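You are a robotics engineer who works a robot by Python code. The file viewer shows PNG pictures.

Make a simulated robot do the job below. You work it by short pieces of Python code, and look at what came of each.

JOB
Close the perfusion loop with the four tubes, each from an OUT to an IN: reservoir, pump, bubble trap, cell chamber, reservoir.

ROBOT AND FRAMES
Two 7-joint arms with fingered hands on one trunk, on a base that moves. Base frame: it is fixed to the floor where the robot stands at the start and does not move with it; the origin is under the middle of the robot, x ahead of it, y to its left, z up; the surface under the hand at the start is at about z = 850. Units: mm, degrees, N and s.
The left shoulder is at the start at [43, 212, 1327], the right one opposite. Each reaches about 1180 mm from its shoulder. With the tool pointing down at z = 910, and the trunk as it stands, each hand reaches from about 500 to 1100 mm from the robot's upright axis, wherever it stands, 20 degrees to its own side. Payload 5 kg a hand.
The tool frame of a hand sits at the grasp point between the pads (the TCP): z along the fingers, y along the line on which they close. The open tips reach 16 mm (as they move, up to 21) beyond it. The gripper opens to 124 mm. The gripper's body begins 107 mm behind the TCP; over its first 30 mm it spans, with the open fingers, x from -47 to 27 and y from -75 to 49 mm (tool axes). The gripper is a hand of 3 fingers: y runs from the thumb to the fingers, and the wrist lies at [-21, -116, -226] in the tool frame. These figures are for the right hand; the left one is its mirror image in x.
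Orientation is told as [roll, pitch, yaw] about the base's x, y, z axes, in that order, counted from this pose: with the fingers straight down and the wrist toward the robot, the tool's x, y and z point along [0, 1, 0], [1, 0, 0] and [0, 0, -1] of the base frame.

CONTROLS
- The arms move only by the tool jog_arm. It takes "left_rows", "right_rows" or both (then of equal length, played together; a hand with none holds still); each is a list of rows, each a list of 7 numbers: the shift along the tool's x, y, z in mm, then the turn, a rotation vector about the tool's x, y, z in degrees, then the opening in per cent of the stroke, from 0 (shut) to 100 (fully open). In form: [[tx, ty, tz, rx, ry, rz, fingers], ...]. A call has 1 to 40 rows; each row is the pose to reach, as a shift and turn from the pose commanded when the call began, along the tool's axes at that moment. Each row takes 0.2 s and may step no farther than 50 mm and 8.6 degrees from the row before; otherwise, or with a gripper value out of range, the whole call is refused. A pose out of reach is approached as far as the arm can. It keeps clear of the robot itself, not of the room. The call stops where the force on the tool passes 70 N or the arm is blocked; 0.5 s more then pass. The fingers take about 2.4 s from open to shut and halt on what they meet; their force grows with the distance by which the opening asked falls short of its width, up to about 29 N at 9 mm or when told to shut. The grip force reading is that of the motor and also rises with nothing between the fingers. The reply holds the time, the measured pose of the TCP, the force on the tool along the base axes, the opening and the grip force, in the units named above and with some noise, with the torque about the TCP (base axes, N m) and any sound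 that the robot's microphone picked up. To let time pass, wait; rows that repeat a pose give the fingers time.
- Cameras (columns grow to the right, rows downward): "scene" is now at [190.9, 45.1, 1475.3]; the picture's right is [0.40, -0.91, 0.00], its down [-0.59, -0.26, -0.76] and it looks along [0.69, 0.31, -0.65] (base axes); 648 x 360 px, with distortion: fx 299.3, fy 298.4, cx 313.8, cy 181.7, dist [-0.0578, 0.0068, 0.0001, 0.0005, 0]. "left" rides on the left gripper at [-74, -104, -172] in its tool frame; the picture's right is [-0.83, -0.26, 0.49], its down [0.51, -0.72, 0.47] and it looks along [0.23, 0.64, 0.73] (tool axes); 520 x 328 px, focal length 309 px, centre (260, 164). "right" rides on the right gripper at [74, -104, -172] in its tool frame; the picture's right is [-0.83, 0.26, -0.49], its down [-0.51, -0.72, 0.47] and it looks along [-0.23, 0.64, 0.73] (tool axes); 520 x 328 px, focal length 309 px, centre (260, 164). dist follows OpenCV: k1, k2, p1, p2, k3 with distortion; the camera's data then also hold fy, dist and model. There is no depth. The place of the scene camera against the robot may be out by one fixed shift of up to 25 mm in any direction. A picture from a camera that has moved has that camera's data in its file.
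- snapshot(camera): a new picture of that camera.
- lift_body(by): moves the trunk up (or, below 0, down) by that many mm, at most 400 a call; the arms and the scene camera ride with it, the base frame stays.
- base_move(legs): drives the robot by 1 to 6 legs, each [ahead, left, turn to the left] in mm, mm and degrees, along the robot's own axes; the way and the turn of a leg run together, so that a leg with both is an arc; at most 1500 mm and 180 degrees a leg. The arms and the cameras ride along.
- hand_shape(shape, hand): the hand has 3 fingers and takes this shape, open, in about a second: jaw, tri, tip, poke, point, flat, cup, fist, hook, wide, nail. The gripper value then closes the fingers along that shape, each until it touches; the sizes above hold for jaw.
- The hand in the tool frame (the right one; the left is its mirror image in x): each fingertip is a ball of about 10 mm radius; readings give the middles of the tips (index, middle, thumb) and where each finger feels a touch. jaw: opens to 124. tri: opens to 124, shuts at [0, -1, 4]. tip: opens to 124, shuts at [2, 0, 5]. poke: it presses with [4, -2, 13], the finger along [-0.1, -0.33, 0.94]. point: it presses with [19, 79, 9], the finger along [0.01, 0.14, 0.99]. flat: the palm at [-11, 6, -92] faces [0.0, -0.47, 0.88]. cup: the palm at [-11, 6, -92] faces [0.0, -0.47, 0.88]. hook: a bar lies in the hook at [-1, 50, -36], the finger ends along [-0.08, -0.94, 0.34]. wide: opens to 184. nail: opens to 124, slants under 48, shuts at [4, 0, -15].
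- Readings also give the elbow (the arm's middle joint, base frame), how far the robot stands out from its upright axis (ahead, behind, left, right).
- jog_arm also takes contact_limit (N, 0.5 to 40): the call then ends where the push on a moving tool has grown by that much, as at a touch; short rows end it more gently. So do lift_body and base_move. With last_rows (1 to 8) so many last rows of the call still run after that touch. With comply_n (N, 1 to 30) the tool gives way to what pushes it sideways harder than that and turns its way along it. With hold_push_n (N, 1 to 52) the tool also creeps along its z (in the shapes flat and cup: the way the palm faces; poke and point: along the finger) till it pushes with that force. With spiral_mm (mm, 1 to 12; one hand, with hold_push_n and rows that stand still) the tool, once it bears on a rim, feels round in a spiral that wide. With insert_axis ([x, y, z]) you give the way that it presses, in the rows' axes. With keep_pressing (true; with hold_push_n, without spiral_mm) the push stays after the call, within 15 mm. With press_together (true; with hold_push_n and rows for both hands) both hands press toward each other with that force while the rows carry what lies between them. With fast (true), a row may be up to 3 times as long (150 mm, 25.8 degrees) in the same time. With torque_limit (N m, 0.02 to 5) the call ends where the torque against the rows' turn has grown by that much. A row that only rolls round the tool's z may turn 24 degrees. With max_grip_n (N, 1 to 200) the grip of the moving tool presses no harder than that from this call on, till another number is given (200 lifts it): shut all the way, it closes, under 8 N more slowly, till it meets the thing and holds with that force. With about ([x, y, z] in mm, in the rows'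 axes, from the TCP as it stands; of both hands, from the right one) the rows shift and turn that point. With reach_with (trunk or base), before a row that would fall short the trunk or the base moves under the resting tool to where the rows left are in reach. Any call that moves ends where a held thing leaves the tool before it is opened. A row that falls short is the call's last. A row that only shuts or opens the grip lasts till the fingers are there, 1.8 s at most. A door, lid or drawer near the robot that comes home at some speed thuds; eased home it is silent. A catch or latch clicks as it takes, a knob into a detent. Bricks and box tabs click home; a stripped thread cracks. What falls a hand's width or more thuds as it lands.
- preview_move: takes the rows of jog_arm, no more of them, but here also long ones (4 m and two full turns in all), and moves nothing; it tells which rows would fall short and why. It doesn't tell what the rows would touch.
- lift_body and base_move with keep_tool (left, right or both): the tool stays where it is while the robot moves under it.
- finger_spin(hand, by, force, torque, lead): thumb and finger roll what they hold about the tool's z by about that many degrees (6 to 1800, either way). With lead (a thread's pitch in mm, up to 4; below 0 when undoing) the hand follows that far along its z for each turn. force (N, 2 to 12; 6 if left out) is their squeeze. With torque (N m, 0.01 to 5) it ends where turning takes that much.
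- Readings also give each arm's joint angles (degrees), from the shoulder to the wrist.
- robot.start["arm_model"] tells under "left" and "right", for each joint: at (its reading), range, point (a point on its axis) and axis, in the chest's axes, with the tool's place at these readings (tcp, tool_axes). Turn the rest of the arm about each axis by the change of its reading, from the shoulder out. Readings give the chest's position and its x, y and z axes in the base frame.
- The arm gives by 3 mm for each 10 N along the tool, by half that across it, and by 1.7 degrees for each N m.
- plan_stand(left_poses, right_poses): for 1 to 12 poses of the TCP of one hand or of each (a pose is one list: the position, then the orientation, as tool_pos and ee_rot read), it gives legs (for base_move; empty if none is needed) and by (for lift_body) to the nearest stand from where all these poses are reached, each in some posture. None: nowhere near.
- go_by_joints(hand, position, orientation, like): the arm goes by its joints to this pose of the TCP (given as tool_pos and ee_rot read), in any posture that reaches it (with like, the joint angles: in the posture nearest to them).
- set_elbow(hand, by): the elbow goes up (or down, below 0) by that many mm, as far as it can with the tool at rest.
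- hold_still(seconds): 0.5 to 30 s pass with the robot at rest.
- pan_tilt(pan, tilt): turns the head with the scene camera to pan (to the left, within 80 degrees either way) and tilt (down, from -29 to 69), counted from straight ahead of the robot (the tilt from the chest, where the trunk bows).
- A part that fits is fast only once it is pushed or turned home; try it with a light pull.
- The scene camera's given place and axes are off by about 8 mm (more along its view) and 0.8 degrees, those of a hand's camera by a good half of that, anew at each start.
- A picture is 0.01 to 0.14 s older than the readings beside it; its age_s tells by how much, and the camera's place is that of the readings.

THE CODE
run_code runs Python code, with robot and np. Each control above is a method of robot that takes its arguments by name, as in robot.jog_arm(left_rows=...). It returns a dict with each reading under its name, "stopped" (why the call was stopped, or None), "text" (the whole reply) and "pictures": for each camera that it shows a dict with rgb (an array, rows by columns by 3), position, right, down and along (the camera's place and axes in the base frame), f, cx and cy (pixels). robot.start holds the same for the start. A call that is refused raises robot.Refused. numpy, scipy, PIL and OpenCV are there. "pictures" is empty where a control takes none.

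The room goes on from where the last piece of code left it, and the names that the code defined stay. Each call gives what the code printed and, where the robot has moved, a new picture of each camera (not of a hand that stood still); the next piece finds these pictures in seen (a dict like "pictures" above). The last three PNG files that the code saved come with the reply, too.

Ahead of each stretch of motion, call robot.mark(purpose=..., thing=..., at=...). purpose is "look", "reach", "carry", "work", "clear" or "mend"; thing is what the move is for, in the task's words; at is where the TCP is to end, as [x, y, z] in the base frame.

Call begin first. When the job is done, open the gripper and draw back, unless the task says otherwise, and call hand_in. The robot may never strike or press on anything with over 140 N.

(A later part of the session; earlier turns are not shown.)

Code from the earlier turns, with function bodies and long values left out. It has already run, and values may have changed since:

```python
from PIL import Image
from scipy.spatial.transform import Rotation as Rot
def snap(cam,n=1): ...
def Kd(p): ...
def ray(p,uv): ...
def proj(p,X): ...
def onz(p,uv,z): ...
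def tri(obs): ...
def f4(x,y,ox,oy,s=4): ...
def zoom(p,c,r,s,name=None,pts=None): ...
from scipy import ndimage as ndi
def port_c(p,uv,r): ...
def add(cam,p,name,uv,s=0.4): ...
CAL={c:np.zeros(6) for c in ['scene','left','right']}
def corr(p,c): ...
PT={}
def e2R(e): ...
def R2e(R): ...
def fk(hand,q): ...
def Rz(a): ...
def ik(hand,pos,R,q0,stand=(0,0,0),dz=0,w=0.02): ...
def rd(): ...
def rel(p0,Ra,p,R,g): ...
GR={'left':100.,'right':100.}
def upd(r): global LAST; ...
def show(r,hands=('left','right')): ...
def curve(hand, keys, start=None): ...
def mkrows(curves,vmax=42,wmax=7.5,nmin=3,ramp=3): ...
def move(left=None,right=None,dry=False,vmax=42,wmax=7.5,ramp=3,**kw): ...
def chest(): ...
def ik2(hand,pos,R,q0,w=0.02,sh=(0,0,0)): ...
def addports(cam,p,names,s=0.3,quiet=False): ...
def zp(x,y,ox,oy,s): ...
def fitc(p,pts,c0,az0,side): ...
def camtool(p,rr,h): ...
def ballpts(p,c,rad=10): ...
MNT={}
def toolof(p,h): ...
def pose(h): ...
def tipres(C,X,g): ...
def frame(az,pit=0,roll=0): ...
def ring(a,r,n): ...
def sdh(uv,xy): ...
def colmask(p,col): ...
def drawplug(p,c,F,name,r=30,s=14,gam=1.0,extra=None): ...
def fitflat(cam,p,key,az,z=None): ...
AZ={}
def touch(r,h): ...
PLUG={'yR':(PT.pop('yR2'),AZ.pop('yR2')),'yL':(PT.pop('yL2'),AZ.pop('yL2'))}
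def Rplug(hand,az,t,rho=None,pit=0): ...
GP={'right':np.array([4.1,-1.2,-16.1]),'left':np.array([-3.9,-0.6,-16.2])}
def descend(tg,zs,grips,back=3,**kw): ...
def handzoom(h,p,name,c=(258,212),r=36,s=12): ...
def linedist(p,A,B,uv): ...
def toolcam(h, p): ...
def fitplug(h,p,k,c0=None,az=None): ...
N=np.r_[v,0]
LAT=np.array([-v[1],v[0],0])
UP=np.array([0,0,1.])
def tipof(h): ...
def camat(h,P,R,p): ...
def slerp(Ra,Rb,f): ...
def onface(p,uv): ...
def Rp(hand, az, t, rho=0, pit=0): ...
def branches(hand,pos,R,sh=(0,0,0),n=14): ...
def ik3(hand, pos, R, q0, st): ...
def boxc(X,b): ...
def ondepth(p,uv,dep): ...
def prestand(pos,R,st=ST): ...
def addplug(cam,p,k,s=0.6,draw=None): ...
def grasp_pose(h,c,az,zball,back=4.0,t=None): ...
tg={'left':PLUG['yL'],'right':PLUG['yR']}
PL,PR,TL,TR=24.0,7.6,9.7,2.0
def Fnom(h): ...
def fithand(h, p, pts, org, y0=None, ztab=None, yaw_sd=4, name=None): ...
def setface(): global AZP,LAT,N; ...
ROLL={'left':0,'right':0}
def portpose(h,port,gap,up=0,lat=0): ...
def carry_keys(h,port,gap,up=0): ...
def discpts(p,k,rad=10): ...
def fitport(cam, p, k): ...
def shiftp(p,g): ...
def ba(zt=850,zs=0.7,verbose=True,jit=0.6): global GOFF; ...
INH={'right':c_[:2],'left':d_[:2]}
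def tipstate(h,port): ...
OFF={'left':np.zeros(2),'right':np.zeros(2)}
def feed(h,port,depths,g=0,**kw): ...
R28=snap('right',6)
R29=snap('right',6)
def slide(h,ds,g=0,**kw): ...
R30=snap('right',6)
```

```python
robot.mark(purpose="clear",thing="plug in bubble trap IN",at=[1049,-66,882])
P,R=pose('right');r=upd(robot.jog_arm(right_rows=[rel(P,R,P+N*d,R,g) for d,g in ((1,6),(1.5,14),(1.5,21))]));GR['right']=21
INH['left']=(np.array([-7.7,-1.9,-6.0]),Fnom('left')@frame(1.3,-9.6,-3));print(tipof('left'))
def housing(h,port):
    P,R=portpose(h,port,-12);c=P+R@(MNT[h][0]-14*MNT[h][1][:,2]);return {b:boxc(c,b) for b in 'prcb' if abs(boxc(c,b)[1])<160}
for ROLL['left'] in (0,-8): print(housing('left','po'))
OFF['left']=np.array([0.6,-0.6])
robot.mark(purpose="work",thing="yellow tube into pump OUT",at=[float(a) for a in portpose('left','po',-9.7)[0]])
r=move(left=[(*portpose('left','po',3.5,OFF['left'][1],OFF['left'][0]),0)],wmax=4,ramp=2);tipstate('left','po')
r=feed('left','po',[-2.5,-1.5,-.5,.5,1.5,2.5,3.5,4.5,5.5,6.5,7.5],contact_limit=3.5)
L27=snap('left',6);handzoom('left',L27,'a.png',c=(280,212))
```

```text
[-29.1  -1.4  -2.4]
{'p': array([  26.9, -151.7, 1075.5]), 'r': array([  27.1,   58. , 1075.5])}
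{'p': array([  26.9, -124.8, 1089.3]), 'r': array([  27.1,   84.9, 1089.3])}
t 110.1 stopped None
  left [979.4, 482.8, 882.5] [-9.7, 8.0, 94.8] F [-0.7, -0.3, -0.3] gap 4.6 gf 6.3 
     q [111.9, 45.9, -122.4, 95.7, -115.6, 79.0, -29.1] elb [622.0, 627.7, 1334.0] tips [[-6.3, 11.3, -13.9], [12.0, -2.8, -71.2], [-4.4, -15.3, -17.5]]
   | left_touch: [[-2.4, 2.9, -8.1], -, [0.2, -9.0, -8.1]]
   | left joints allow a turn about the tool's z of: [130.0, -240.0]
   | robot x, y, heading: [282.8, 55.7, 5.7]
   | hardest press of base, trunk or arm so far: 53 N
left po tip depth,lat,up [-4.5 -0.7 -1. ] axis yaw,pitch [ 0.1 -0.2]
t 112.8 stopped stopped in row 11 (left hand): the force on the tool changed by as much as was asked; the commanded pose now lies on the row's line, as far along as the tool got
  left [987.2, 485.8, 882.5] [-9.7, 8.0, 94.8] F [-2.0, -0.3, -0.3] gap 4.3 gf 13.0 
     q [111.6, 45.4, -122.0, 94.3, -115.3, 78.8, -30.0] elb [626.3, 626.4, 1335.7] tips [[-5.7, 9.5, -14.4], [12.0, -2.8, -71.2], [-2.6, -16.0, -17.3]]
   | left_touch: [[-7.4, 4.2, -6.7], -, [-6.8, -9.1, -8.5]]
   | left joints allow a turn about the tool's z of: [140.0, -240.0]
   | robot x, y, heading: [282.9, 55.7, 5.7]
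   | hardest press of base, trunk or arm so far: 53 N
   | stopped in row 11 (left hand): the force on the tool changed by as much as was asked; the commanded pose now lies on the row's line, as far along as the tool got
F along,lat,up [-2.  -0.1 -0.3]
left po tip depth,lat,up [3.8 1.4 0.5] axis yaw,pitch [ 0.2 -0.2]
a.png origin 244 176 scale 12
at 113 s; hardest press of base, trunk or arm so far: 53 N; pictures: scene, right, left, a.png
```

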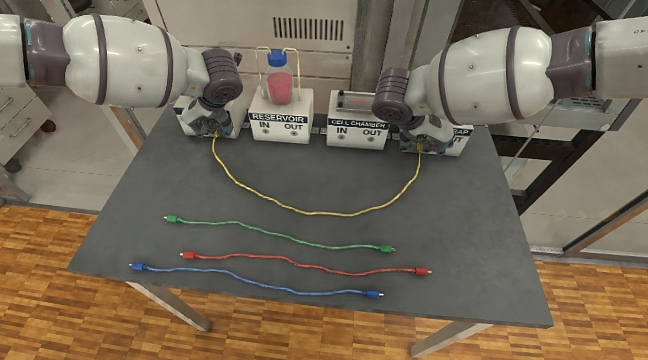

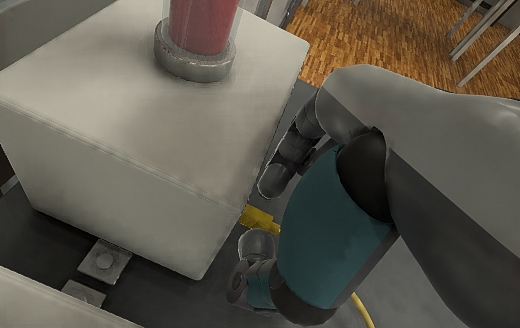

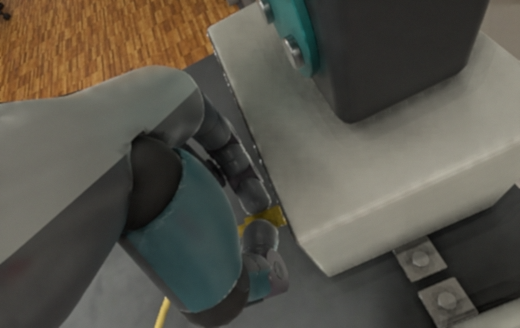

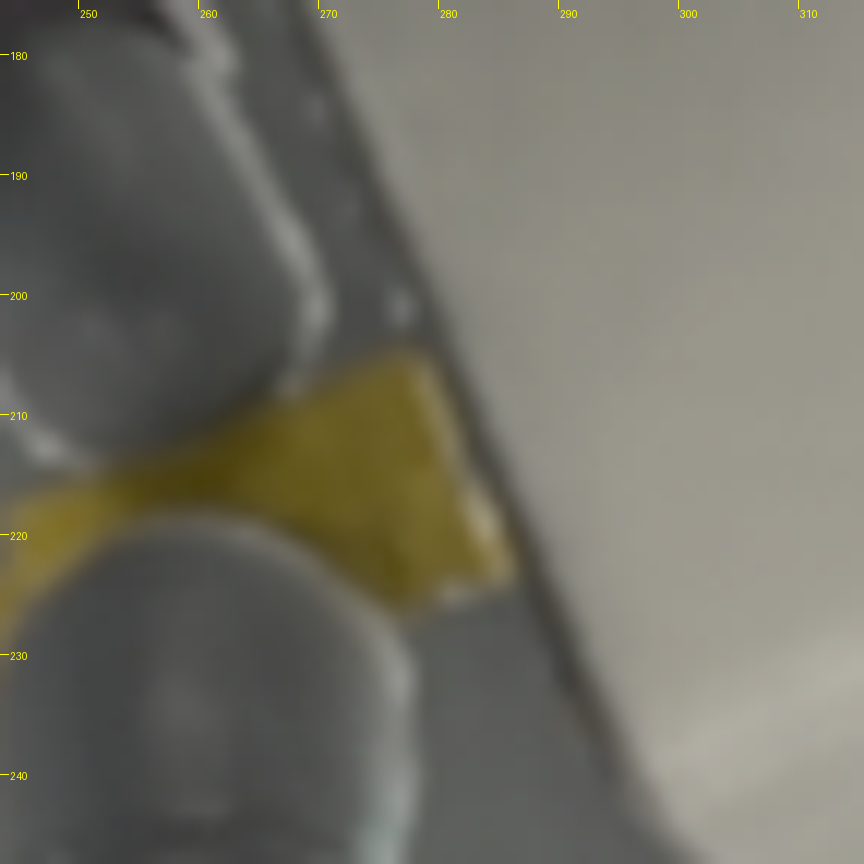

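```python
OFF['left']=np.array([1.4,0.2])
r=feed('left','po',[4.5,5.5,6.5,7.5,8.5,9.5,10.5,11.5,12.5,13.5],contact_limit=8)
L28=snap('left',6);handzoom('left',L28,'a.png',c=(270,212))
```

```text
t 114.8 stopped stopped in row 8 (left hand): the force on the tool changed by as much as was asked; the commanded pose now lies on the row's line, as far along as the tool got
  left [990.9, 484.9, 882.7] [-10.2, 7.8, 94.2] F [-3.3, -1.4, -0.2] gap 3.4 gf 14.1 
     q [111.4, 45.4, -122.0, 94.2, -116.1, 78.4, -30.0] elb [624.7, 626.4, 1331.5] tips [[-5.7, 9.5, -14.4], [12.0, -2.8, -71.2], [-2.6, -16.0, -17.3]]
   | left_touch: [[-3.7, 2.5, -7.8], -, [-3.0, -8.9, -9.7]]
   | left joints allow a turn about the tool's z of: [140.0, -240.0]
   | robot x, y, heading: [282.9, 55.7, 5.7]
   | hardest press of base, trunk or arm so far: 53 N
   | stopped in row 8 (left hand): the force on the tool changed by as much as was asked; the commanded pose now lies on the row's line, as far along as the tool got
F along,lat,up [-3.4 -1.1 -0.2]
left po tip depth,lat,up [ 7.4  0.8 -0.7] axis yaw,pitch [-0.3  0.5]
a.png origin 234 176 scale 12
at 115 s; hardest press of base, trunk or arm so far: 53 N; pictures: scene, a.png
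```

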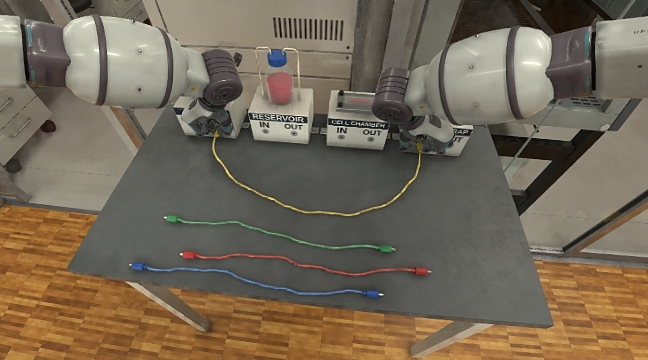

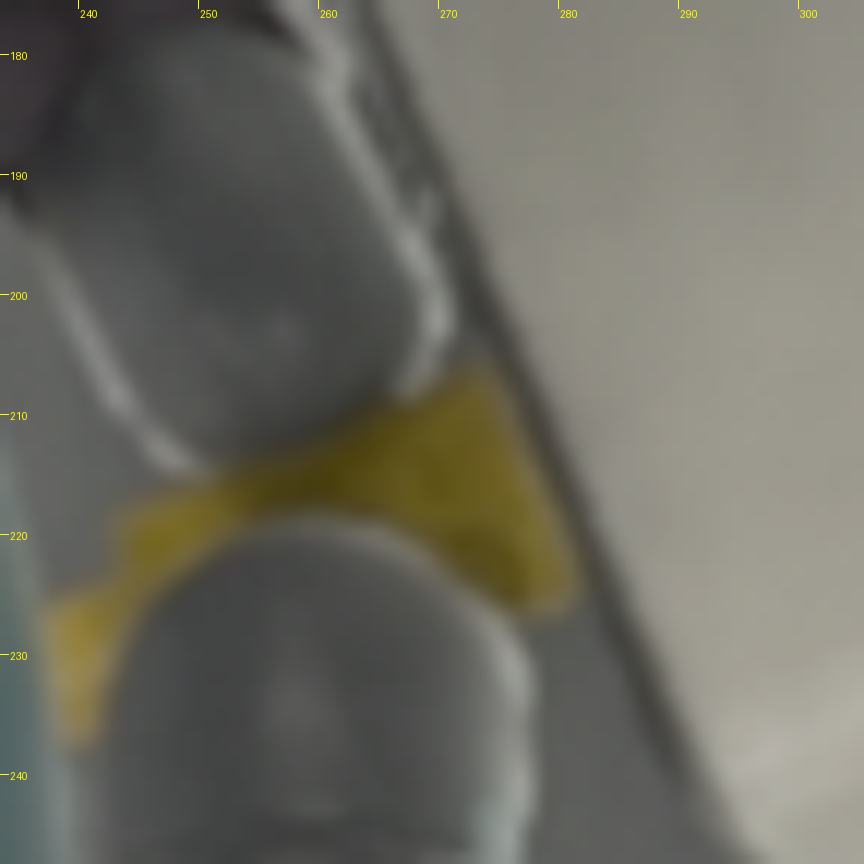

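```python
OFF['left']=np.array([0.6,-0.6])
r=feed('left','po',[8.2,9,9.8,10.6,11.4,12.2,13,13.8,14.6,15.2],contact_limit=12)
L29=snap('left',6);handzoom('left',L29,'a.png',c=(270,212))
```

```text
t 117.2 stopped None
  left [996.5, 485.2, 882.2] [-9.8, 7.9, 94.3] F [-9.7, 0.1, -1.1] gap 3.4 gf 14.5 
     q [111.2, 44.7, -121.7, 92.7, -115.2, 78.4, -31.3] elb [629.7, 619.5, 1325.3] tips [[-5.7, 9.5, -14.4], [12.0, -2.8, -71.2], [-2.6, -16.0, -17.3]]
   | left_touch: [[-3.7, 4.4, -8.6], -, [-2.7, -8.8, -9.3]]
   | left joints allow a turn about the tool's z of: [140.0, -240.0]
   | robot x, y, heading: [282.8, 55.7, 5.7]
   | heard: snap
   | hardest press of base, trunk or arm so far: 53 N
F along,lat,up [-9.6  1.1 -1.1]
left po tip depth,lat,up [14.2  1.5 -0.4] axis yaw,pitch [-0.4 -0.1]
a.png origin 234 176 scale 12
at 117 s; hardest press of base, trunk or arm so far: 53 N; pictures: scene, left, a.png
```

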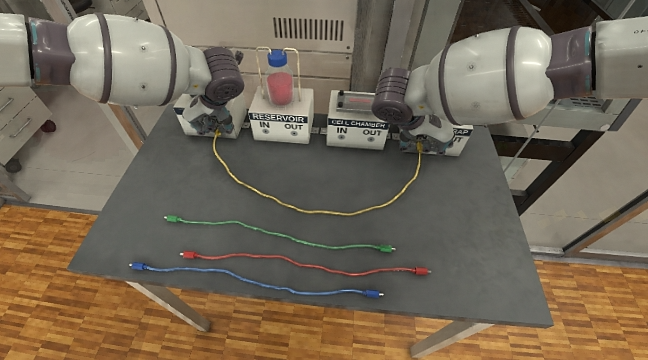

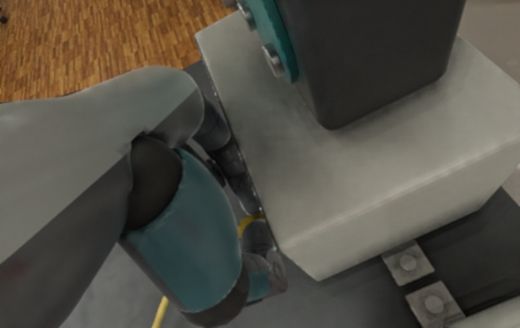

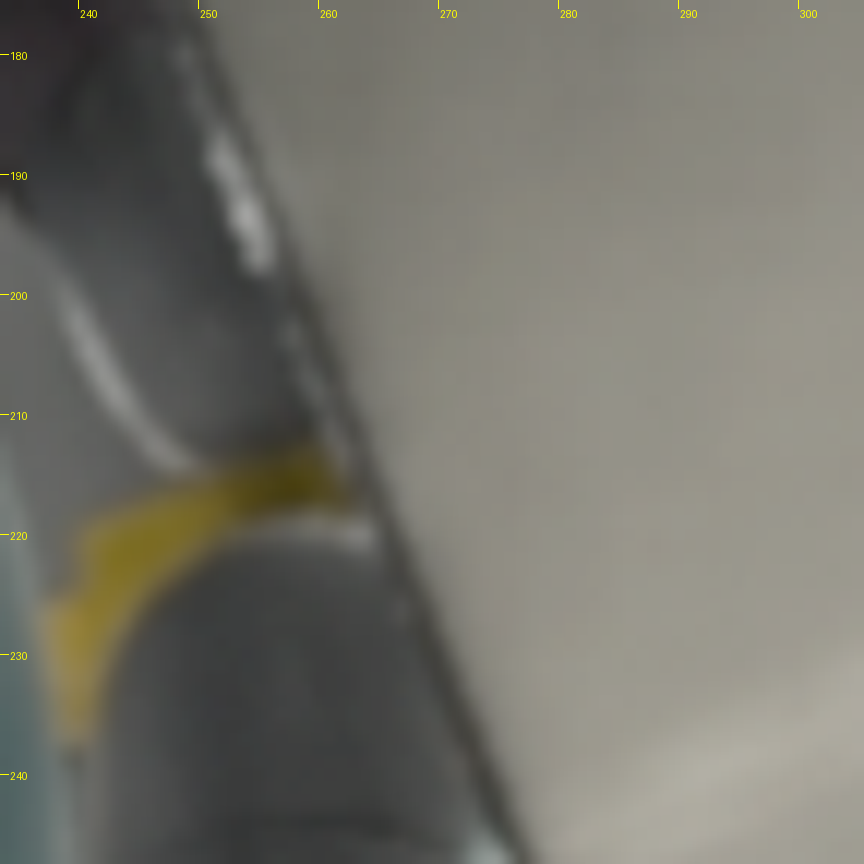

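```python
robot.mark(purpose="work",thing="light pull on the plug in pump OUT",at=[990,485,882])
r=slide('left',[-2,-4,-5.5,-6.8,-7.5,-7.5,-7.5]);tipstate('left','po')
F=np.array(r['left_mean force'])@N
S30=snap('scene',8)
for k in ['gL','gR','rL','rR','bL','bR']:
    c,a,dl=fitflat('scene',S30,k,AZ[k]);print(k,c-PT[k],round(a,1),round(AZ[k],1))
```

```text
t 118.7 None F along,lat,up [ 4.3 -0.1 -2.4] gap 3.5 gf 13.7 []
left po tip depth,lat,up [11.4  0.8 -1. ] axis yaw,pitch [-0.3 -0.2]
gL [ 0.4 -0.2  0. ] 92.7 93.4
gR [0.3 0.7 0. ] -85.0 -85.3
rL [ 0.3 -0.2  0. ] 97.4 97.7
rR [0.8 1.1 0. ] -81.5 -81.6
bL [0.8 0.  0. ] 94.3 96.8
bR [0.8 0.1 0. ] -83.8 -82.8
at 119 s; hardest press of base, trunk or arm so far: 53 N; pictures: scene
```

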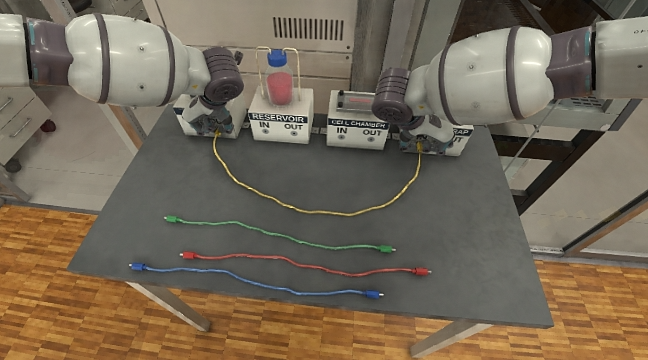

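```python
robot.mark(purpose="clear",thing="plug in pump OUT",at=[991,485,882])
P,R=pose('left');r=upd(robot.jog_arm(left_rows=[rel(P,R,P+N*d,R,g) for d,g in ((1.2,6),(2,14),(2,21))]));GR['left']=21
for k in ['gL','gR','rL','rR','bL','bR']: PLUG[k]=(PT[k].copy(),AZ[k])
PLUG['gL']=(PT['gL'].copy(),93.2);PLUG['bL']=(PT['bL'].copy(),96.)
def leave_keys(h,k,zh=884):
    P,R=pose(h);Pe,Re=grasp_pose(h,*PLUG[k],zh);Q=P-75*N+55*UP
    return [(P-10*N+32*UP,R,21),(Q,slerp(R,Re,.12),21),(np.r_[Pe[:2]+(Q-Pe)[:2]*.1,Q[2]-15],slerp(R,Re,.95),21),(Pe,Re,21)]
ks={'left':leave_keys('left','gL'),'right':leave_keys('right','gR')}
move(**ks,dry=True)
robot.mark(purpose="reach",thing="green tube, both plugs",at=[float(a) for a in ks['right'][-1][0]])
r=move(**ks,vmax=36,wmax=7.5)
def overlay(keys):
    ims=[];out={}
    for h,k in keys.items():
        p=snap(h,6);out[h]=p;ims.append(drawplug(corr(p,CAL[h]),PLUG[k][0],frame(PLUG[k][1]),None,r=34,s=10,gam=0.75))
    W=Image.new('RGB',(680*len(ims),680));[W.paste(o,(680*i,0)) for i,o in enumerate(ims)];W.save('a.png');return out
HV=overlay({'right':'gR','left':'gL'})
```

```text
17 rows every row is in reach
left fingertips at the last pose, as now bent (base frame): [[704.0, 488.0, 882.0], [732.0, 464.0, 921.0], [751.0, 490.0, 884.0]]
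right fingertips at the last pose, as now bent (base frame): [[736.0, 3.0, 884.0], [761.0, 29.0, 922.0], [783.0, 9.0, 884.0]]
t 124.4 stopped None
  left [726.8, 488.7, 868.1] [-11.9, 0.0, -176.5] F [0.0, -0.5, -0.4] gap 26.0 gf 0.2 
     q [105.6, 56.4, -118.0, 105.3, -79.3, 95.0, 49.1] elb [551.6, 679.4, 1297.6] tips [[-4.0, 22.8, -14.2], [12.8, -4.6, -56.5], [-3.8, -23.7, -15.8]]
  right [758.5, 5.0, 867.8] [12.3, 0.3, -175.2] F [-0.3, -0.3, -0.1] gap 26.3 gf 0.1 
     q [103.0, 29.5, -114.3, 104.7, -67.6, 85.8, 74.9] elb [794.5, -310.1, 1273.4] tips [[3.7, 23.5, -14.8], [-11.6, -4.1, -56.5], [2.5, -23.7, -16.6]]
   | left joints allow a turn about the tool's z of: [220.0, -130.0]
   | right joints allow a turn about the tool's z of: [90.0, -250.0]
   | robot x, y, heading: [282.8, 55.7, 5.7]
   | hardest press of base, trunk or arm so far: 53 N
at 124 s; hardest press of base, trunk or arm so far: 53 N; pictures: scene, right, left, a.png
```

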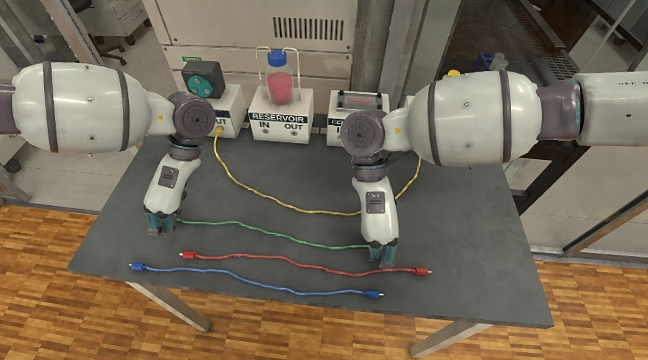

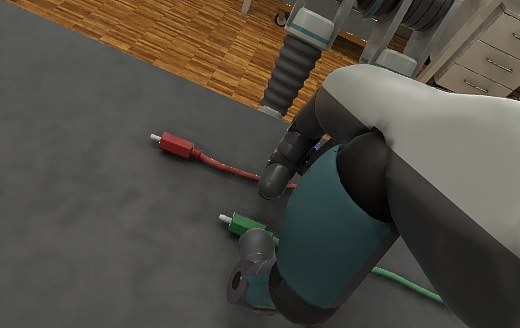

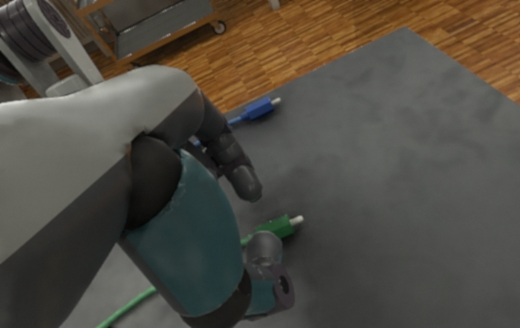

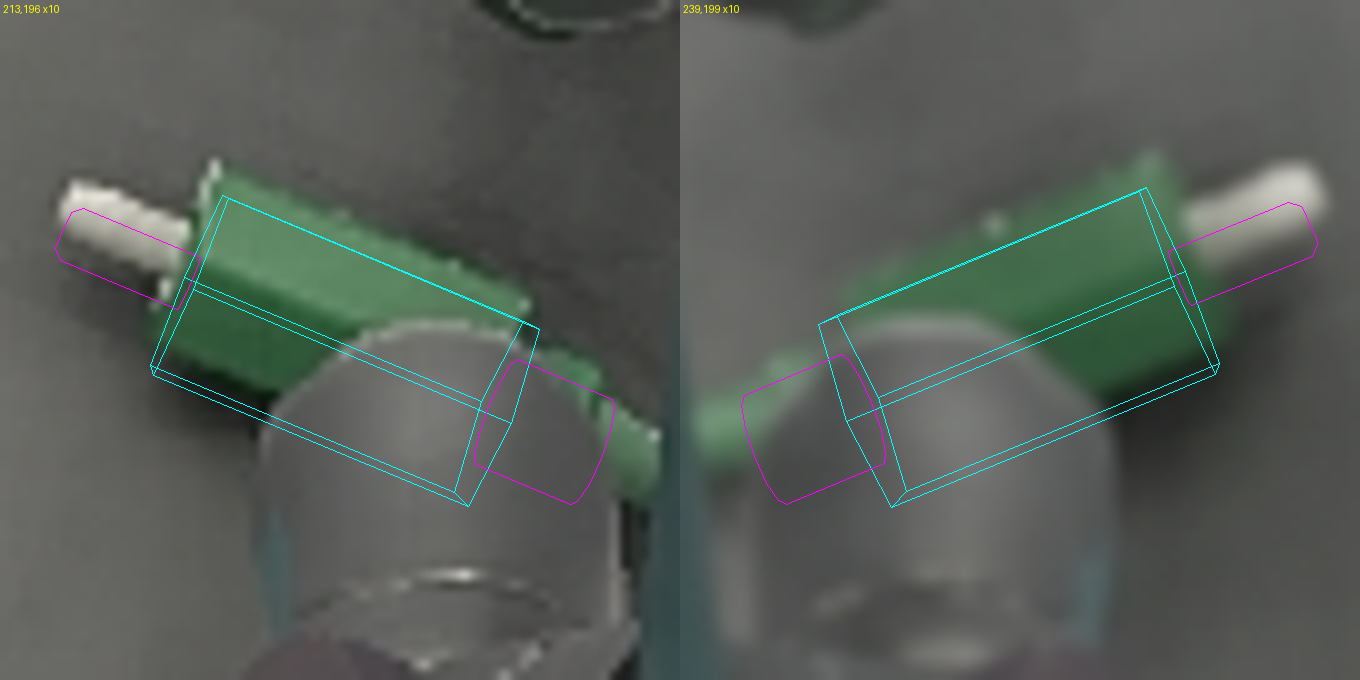

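```python
old=HV;HV=overlay({'right':'gR','left':'gL'})
for h in HV: print(h,old[h]['position'],HV[h]['position'])
def tipblob(h,p,uv0):
    # centre of the white tip near uv0
    im=p['rgb'].astype(float);x0,y0=int(uv0[0])-14,int(uv0[1])-14;w=im[y0:y0+29,x0:x0+29];g=w.min(2)-0.5*(w.max(2)-w.min(2))
    bg=np.median(g);pk=np.percentile(g,97);m=g>bg+0.35*(pk-bg);lab,n=ndi.label(ndi.binary_opening(m,np.ones((2,2))));sz=ndi.sum(m,lab,range(1,n+1));l=1+np.argmax(sz)
    W=np.clip((g-bg)/(0.6*(pk-bg)),0,1)*ndi.binary_dilation(lab==l);ys,xs=np.mgrid[0:29,0:29]
    return np.array([(W*xs).sum()/W.sum()+x0,(W*ys).sum()/W.sum()+y0])
def retarget(keys,HV):
    for h,k in keys.items():
        c,az=PLUG[k];pc=corr(HV[h],CAL[h]);m=c+frame(az)[:,0]*(PL/2+TL/2);uv=tipblob(h,HV[h],proj(pc,m)[0]);X=onz(pc,uv,m[2]);print(k,'shift',X-m);PLUG[k]=(c+X-m,az)
retarget({'right':'gR','left':'gL'},HV);HV=overlay({'right':'gR','left':'gL'})
```

```text
right [ 864.6  -22.5 1052.7] [ 864.6  -22.5 1052.7]
left [ 828.1  532.4 1049.9] [ 828.1  532.4 1049.9]
gR shift [-2.3 -1.3  0. ]
gL shift [-2.8  2.   0. ]
at 124 s; hardest press of base, trunk or arm so far: 53 N; pictures: a.png
```

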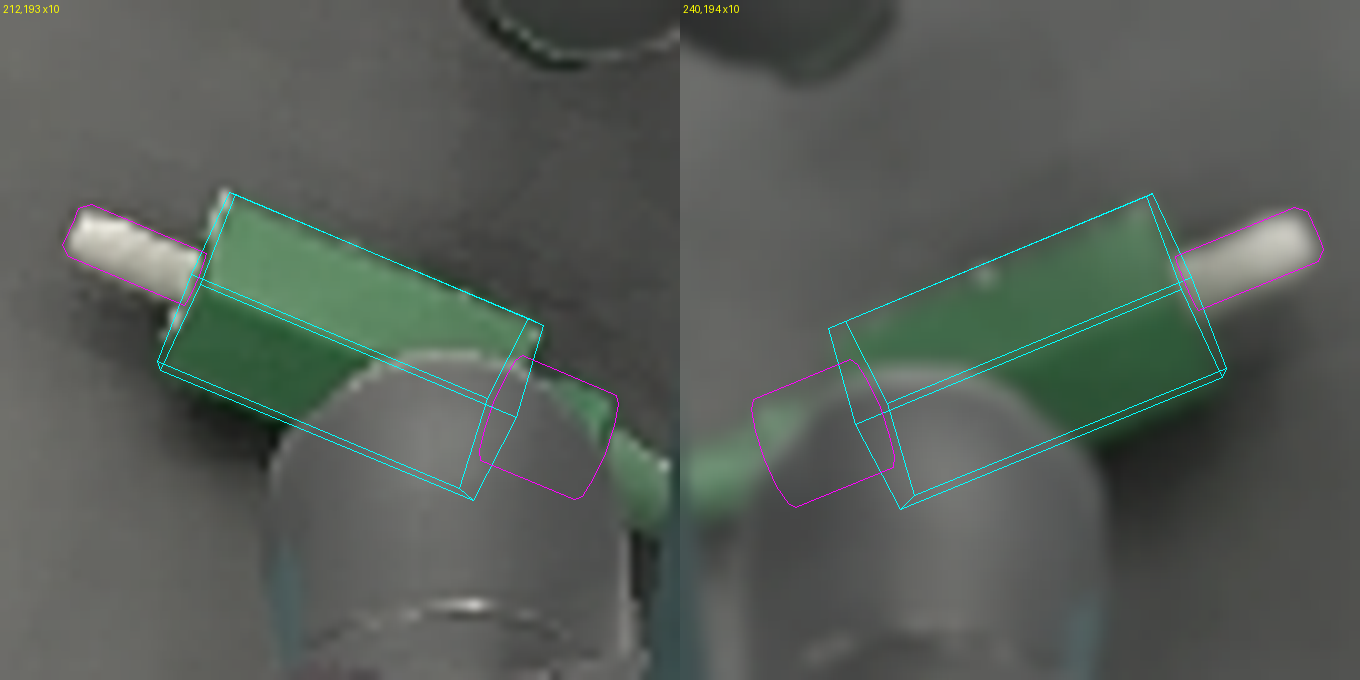

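```python
for k in ('gL','gR'): PLUG[k]=(0.65*PLUG[k][0]+0.35*PT[k],PLUG[k][1])
def grab(keys,back=4):
    global tg
    tg={h:PLUG[k] for h,k in keys.items()}
    r=descend(tg,[879,874,870,867,865.5,864,863,862,861,860,859,858,857],[21]*13,back=back,contact_limit=3)
    z=[[0,0,0,0,0,0,21]]*1+[[0,0,0,0,0,0,0]]*5
    r=upd(robot.jog_arm(**{h+'_rows':z for h in keys},max_grip_n=5,hold_push_n=3));show(r,list(keys))
    for h in keys: GR[h]=0;P,R=pose(h);print(h,P+R@GP[h])
    return {h:snap(h,4) for h in keys}
def both(pp,name):
    ims=[handzoom(h,p,None,c=(248,215) if h=='right' else (272,215),r=36,s=12) for h,p in pp.items()]
    for im,n in zip(ims,name): im.save(n)
robot.mark(purpose="reach",thing="green tube, both plugs",at=[757,4,845])
G0=grab({'right':'gR','left':'gL'});both(G0,['a.png','b.png'])
```

```text
t 127.2 stopped stopped in row 11 (right hand): the force on the tool changed by as much as was asked; the commanded pose now lies on the row's line, as far along as the tool got
  right [757.2, 5.7, 844.5] [11.6, 0.2, -175.6] F [1.3, 0.2, 1.0] gap 26.5 gf 0.1 
     q [101.1, 29.3, -114.7, 103.3, -69.0, 84.3, 74.2] elb [789.4, -309.2, 1258.7] tips [[3.7, 23.5, -14.8], [-11.6, -4.1, -56.5], [2.5, -23.7, -16.6]]
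  left [726.7, 489.7, 846.0] [-11.8, 0.0, -177.0] F [-0.6, 0.1, -0.1] gap 25.9 gf 0.0 
     q [103.7, 55.6, -118.2, 104.0, -80.7, 93.5, 48.2] elb [558.6, 677.4, 1287.9] tips [[-4.0, 22.8, -14.2], [12.8, -4.6, -56.5], [-3.8, -23.7, -15.8]]
   | right_touch: [-, -, [-3.1, -17.0, -6.1]]
   | left joints allow a turn about the tool's z of: [150.0, -130.0]
   | right joints allow a turn about the tool's z of: [90.0, -250.0]
   | robot x, y, heading: [282.8, 55.7, 5.7]
   | hardest press of base, trunk or arm so far: 53 N
   | stopped in row 11 (right hand): the force on the tool changed by as much as was asked; the commanded pose now lies on the row's line, as far along as the tool got
right pinch point [759.6   4.9 860.7] tips z [859.2, 861.0]
left pinch point [727.3 489.9 862.1] tips z [860.1, 861.7]
t 129.4 stopped None
  right [756.2, 4.4, 844.0] [11.6, 0.2, -175.6] F [0.3, -0.4, 3.5] gap 9.0 gf 4.9 
     q [101.0, 29.3, -114.7, 103.4, -69.0, 84.3, 74.2] elb [793.8, -307.9, 1256.9] tips [[6.2, 11.2, -15.8], [-11.5, -3.9, -68.5], [3.1, -18.1, -17.3]]
  left [725.6, 490.3, 843.7] [-11.9, 0.0, -177.0] F [-0.5, 0.5, 2.0] gap 8.0 gf 5.1 
     q [103.6, 55.6, -118.2, 103.9, -80.8, 93.4, 48.1] elb [558.6, 677.4, 1287.9] tips [[-6.5, 12.2, -13.6], [12.8, -4.4, -68.5], [-3.4, -17.7, -16.8]]
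   | left_mean force: [0.43, -0.21, 1.4]
   | left_touch: [[-5.0, 5.3, -11.3], -, [-1.3, -10.4, -11.4]]
   | right_mean force: [0.39, 0.02, 1.81]
   | right_touch: [[5.1, 4.9, -11.5], -, [1.2, -10.4, -10.4]]
   | left joints allow a turn about the tool's z of: [150.0, -130.0]
   | right joints allow a turn about the tool's z of: [90.0, -250.0]
   | robot x, y, heading: [282.8, 55.7, 5.7]
   | hardest press of base, trunk or arm so far: 53 N
right [756.9   4.8 858.9]
left [727.7 490.7 859.7]
None origin 212 179 scale 12
None origin 236 179 scale 12
at 129 s; hardest press of base, trunk or arm so far: 53 N; pictures: scene, right, left, a.png, b.png
```

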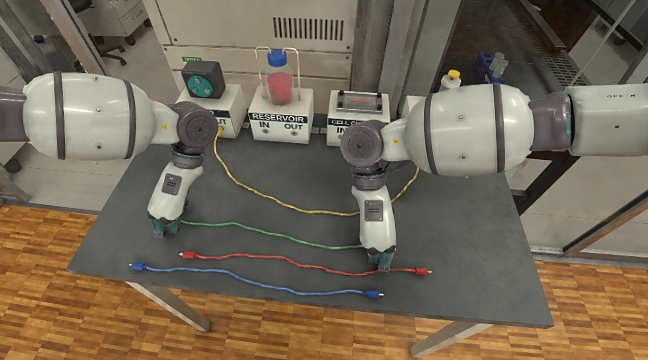

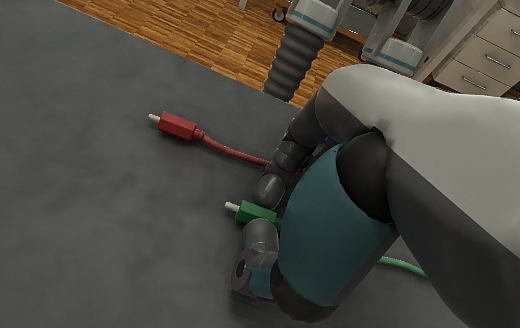

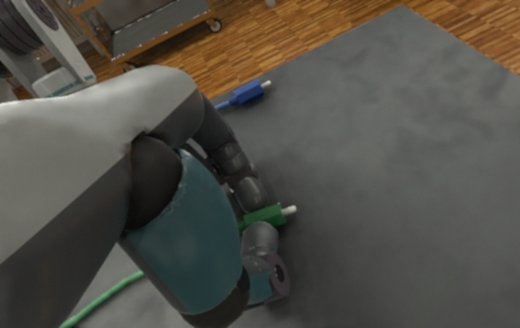

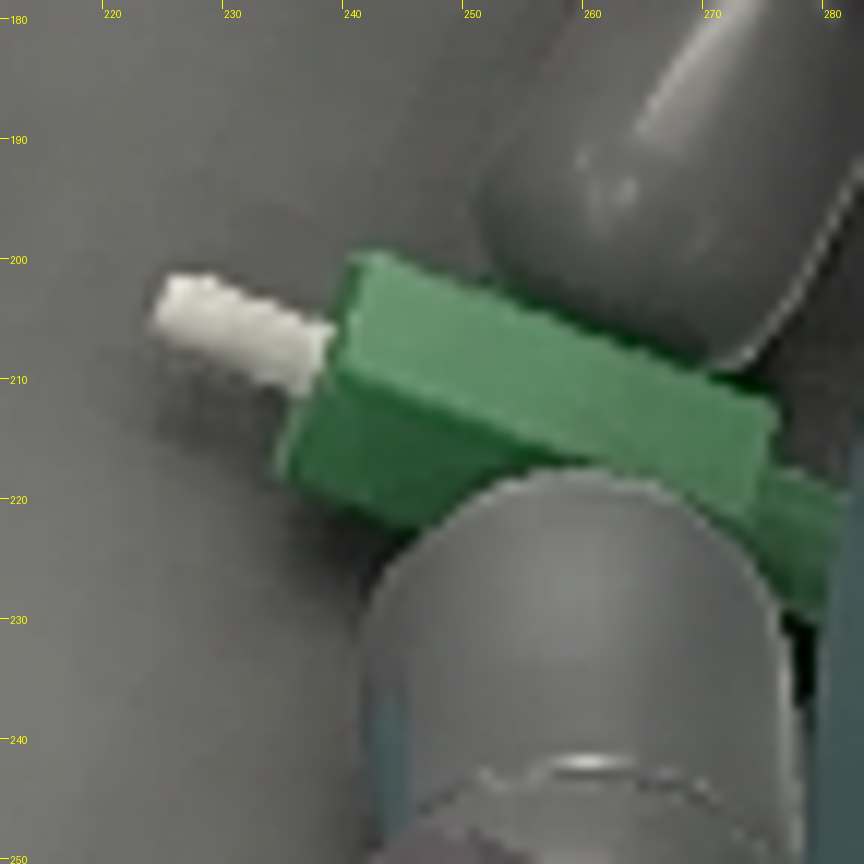

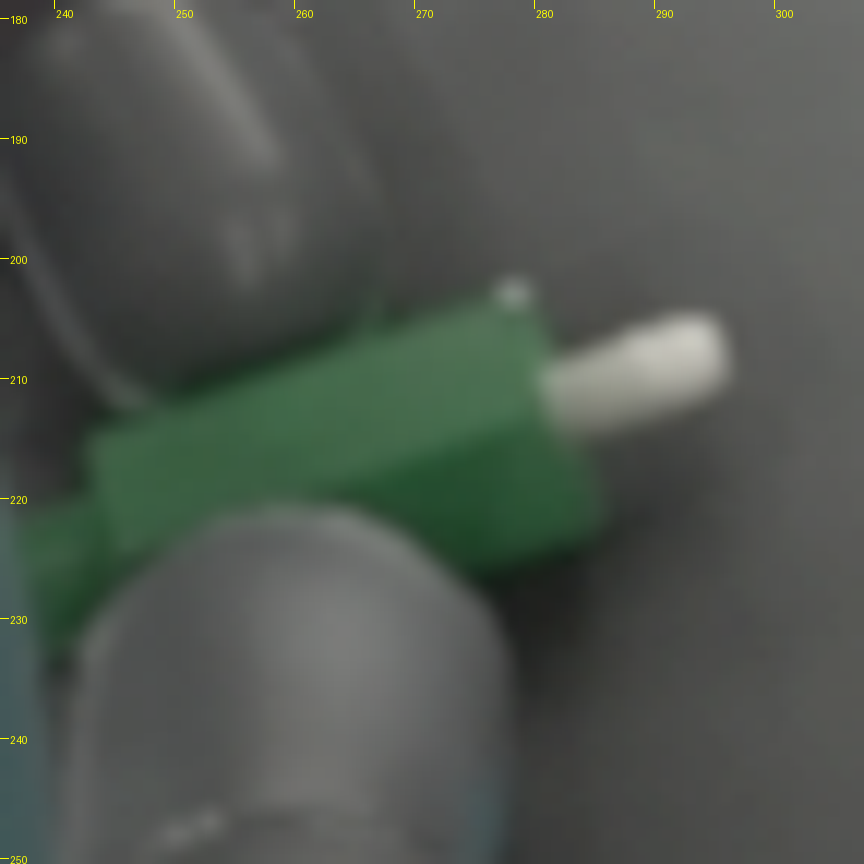

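```python
def lift(hs):
    rows={}
    for h in hs:
        P,R=pose(h);rows[h+'_rows']=[rel(P,R,P+[0,(-1 if h=='left' else 1)*dz*0.25,dz],R,0) for dz in (0.5,2,5,10,16,22,25)]
    r=upd(robot.jog_arm(**rows,max_grip_n=14));show(r,hs);return {h:snap(h,6) for h in hs}
robot.mark(purpose="carry",thing="green tube",at=[757,10,869])
G1=lift(['right','left']);both(G1,['a.png','b.png'])
def parts(h,P,R):
    sg=1 if h=='right' else -1
    pts=[([-21*sg,-116,-226],62),([-15*sg,-70,-170],50),([-10*sg,-10,-115],45),([77*sg,-113,-182],28),([0,-40,-35],20),([0,45,-45],28)]
    return [(P+R@np.array(a,float),r) for a,r in pts]
def clear(Pl,Pr): return min(np.linalg.norm(a-b)-ra-rb for a,ra in parts('left',*Pl) for b,rb in parts('right',*Pr))
def checkpath(ks):
    cs={h:curve(h,k) for h,k in ks.items()};st={h:pose(h) for h in ('left','right')};o=[]
    for u in np.linspace(0,1,9):
        ps=dict(st)
        for h in cs: x=cs[h](u);ps[h]=(st[h][0]+st[h][1]@x[:3],st[h][1]@Rot.from_rotvec(np.radians(x[3:6])).as_matrix())
        o.append((round(clear(ps['left'],ps['right'])),round(np.linalg.norm(ps['left'][0]-ps['right'][0]))))
    print('hand clearance, span',o)
def carry_keys(h,port,gap,up=0,lat=0):
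    P,R=pose(h);Pe,Re=portpose(h,port,gap,up,lat);D=Pe-P
    return [(P+D*[.2,.3,.8],slerp(R,Re,.2),0),(P+D*[.72,.85,1.1],slerp(R,Re,.85),0),(Pe,Re,0)]
ROLL.update(left=0,right=-30)
ks={'left':carry_keys('left','ri',60,15),'right':carry_keys('right','co',65,15,-15)};checkpath(ks);move(**ks,dry=True,vmax=18,wmax=4.5)
print(clear(portpose('left','ri',-12),ks['right'][-1][:2]),housing('left','ri'),housing('right','co'))
```

```text
t 131.3 stopped None
  right [756.8, 11.0, 867.5] [11.6, 0.2, -175.6] F [1.0, 0.3, 0.2] gap 4.6 gf 6.0 
     q [102.4, 29.3, -113.6, 104.6, -67.6, 85.5, 75.4] elb [794.7, -309.6, 1269.3] tips [[5.9, 10.3, -14.1], [-12.8, -3.1, -70.2], [2.9, -15.4, -17.4]]
  left [726.5, 485.5, 868.7] [-11.8, 0.0, -177.0] F [-0.7, 0.3, -0.5] gap 5.5 gf 5.8 
     q [105.1, 56.3, -117.2, 105.8, -79.7, 95.3, 49.3] elb [553.8, 682.9, 1293.8] tips [[-5.7, 11.7, -14.5], [13.0, -3.8, -69.7], [-3.4, -16.1, -15.8]]
   | left_touch: [[-1.8, 3.7, -6.9], -, [-3.2, -9.5, -8.3]]
   | right_touch: [[1.9, 4.2, -8.3], -, [3.3, -8.1, -10.2]]
   | left joints allow a turn about the tool's z of: [160.0, -130.0]
   | right joints allow a turn about the tool's z of: [90.0, -250.0]
   | robot x, y, heading: [282.8, 55.7, 5.7]
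   | hardest press of base, trunk or arm so far: 53 N
None origin 212 179 scale 12
None origin 236 179 scale 12
hand clearance, span [(215, 475), (164, 449), (119, 424), (84, 400), (62, 376), (56, 354), (59, 335), (67, 318), (77, 304)]
25 rows every row is in reach
left fingertips at the last pose, as now bent (base frame): [[939.0, 359.0, 912.0], [912.0, 342.0, 964.0], [938.0, 332.0, 914.0]]
right fingertips at the last pose, as now bent (base frame): [[968.0, 30.0, 904.0], [941.0, 13.0, 955.0], [962.0, 51.0, 919.0]]
96.40705403687045 {'r': array([  27.1,  -71.9, 1075.5]), 'c': array([  27.1,  137.7, 1075.5])} {'c': array([  18.9,  -35.3, 1107. ])}
at 131 s; hardest press of base, trunk or arm so far: 53 N; pictures: scene, right, left, a.png, b.png
```

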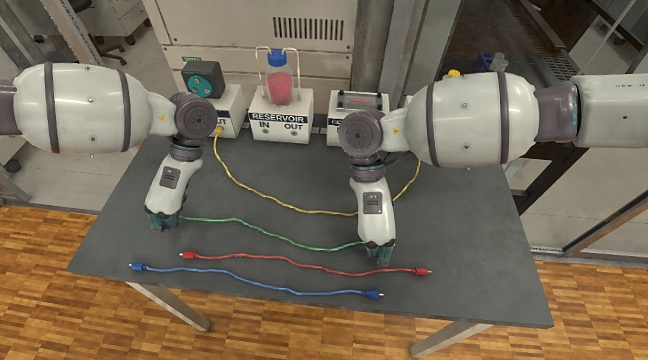

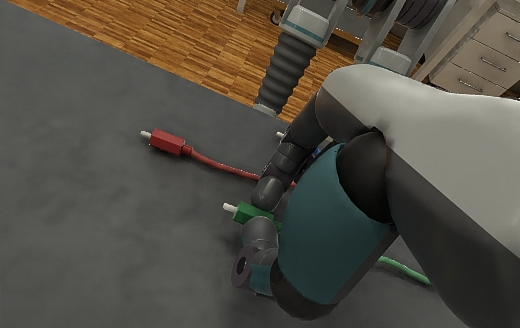

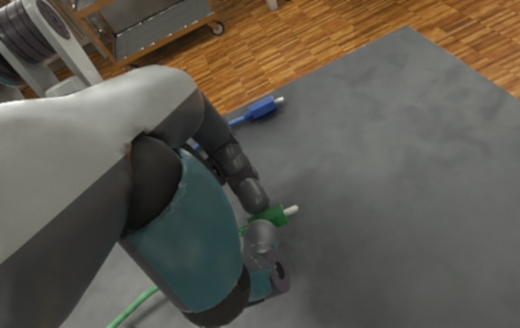

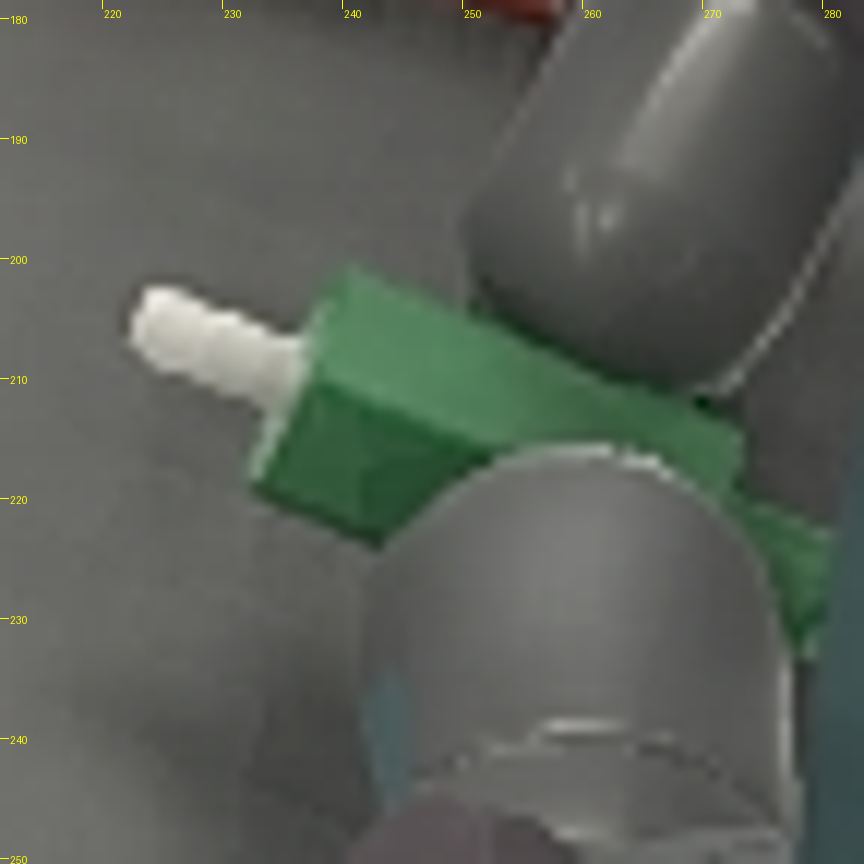

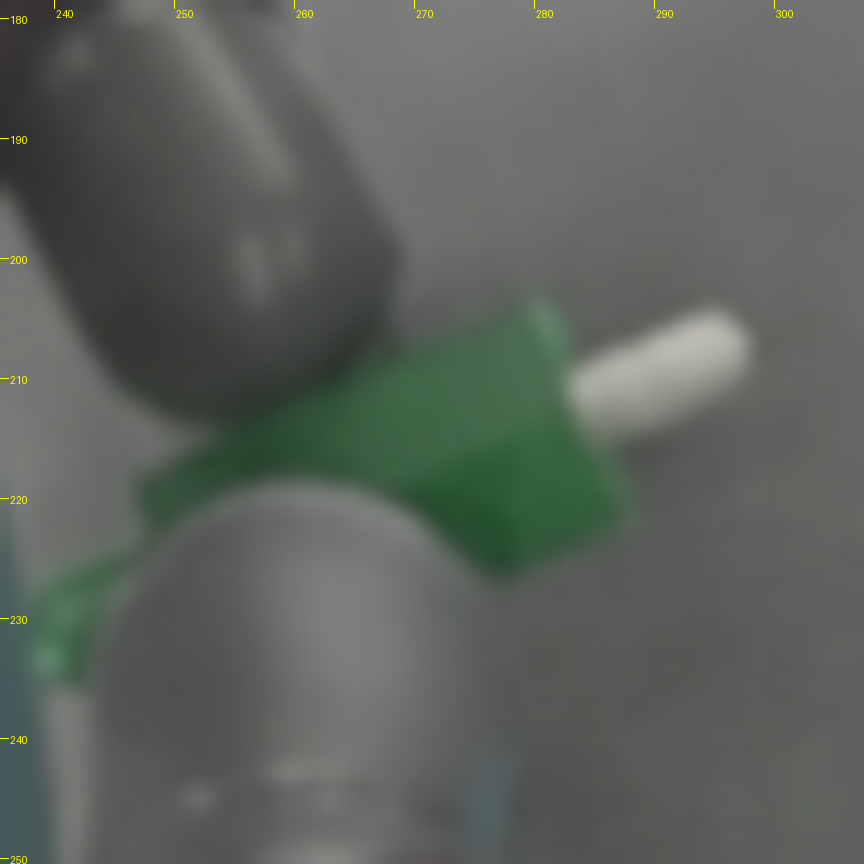

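```python
robot.mark(purpose="carry",thing="green tube to cell chamber OUT and reservoir IN",at=[float(a) for a in ks['right'][-1][0]])
r=move(**ks,vmax=18,wmax=4.5)
G2={h:snap(h,8) for h in ('right','left')};both(G2,['a.png','b.png'])
def portview(pp,name='c.png'):
    ims=[]
    for cam,p,k in pp:
        pc=corr(p,CAL[cam]);uv=proj(pc,PT[k])[0];q=dict(p);q['rgb']=(255*(p['rgb']/255.)**0.8).astype(np.uint8);print(cam,k,uv);ims.append(zoom(q,uv,(22,22),13,None,pts=np.r_[discpts(pc,k),[uv]]))
    W=Image.new('RGB',(572*len(ims),572));[W.paste(o,(572*i,0)) for i,o in enumerate(ims)];W.save(name)
portview([('right',G2['right'],'co'),('left',G2['left'],'ri')])
```

```text
t 136.8 stopped None
  left [935.0, 348.8, 896.7] [-9.6, -0.2, 94.7] F [1.0, 0.3, -0.1] gap 5.1 gf 6.5 
     q [112.9, 33.6, -123.4, 104.2, -113.4, 92.6, -12.5] elb [691.3, 553.9, 1341.1] tips [[-5.7, 11.7, -14.5], [12.4, -2.3, -71.4], [-3.2, -15.5, -17.4]]
  right [963.3, 45.9, 896.3] [12.4, 30.0, -82.0] F [0.1, -0.5, -0.1] gap 3.8 gf 5.6 
     q [110.4, 35.3, -116.5, 106.9, -108.2, 69.8, -8.1] elb [779.7, -356.1, 1329.3] tips [[5.9, 10.3, -14.1], [-13.1, -3.2, -71.4], [1.9, -16.4, -15.8]]
   | left_touch: [[-0.8, 4.1, -7.2], -, [-2.0, -9.6, -8.2]]
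   | right_touch: [[1.0, 4.0, -6.7], -, [2.7, -8.7, -11.6]]
   | left joints allow a turn about the tool's z of: [140.0, -210.0]
   | right joints allow a turn about the tool's z of: [360.0, -70.0]
   | robot x, y, heading: [282.8, 55.7, 5.7]
   | hardest press of base, trunk or arm so far: 53 N
None origin 212 179 scale 12
None origin 236 179 scale 12
right co [125.4 182. ]
None origin 103 160 scale 13
left ri [385.4 177.9]
None origin 363 156 scale 13
at 137 s; hardest press of base, trunk or arm so far: 53 N; pictures: scene, right, left, a.png, b.png, c.png
```

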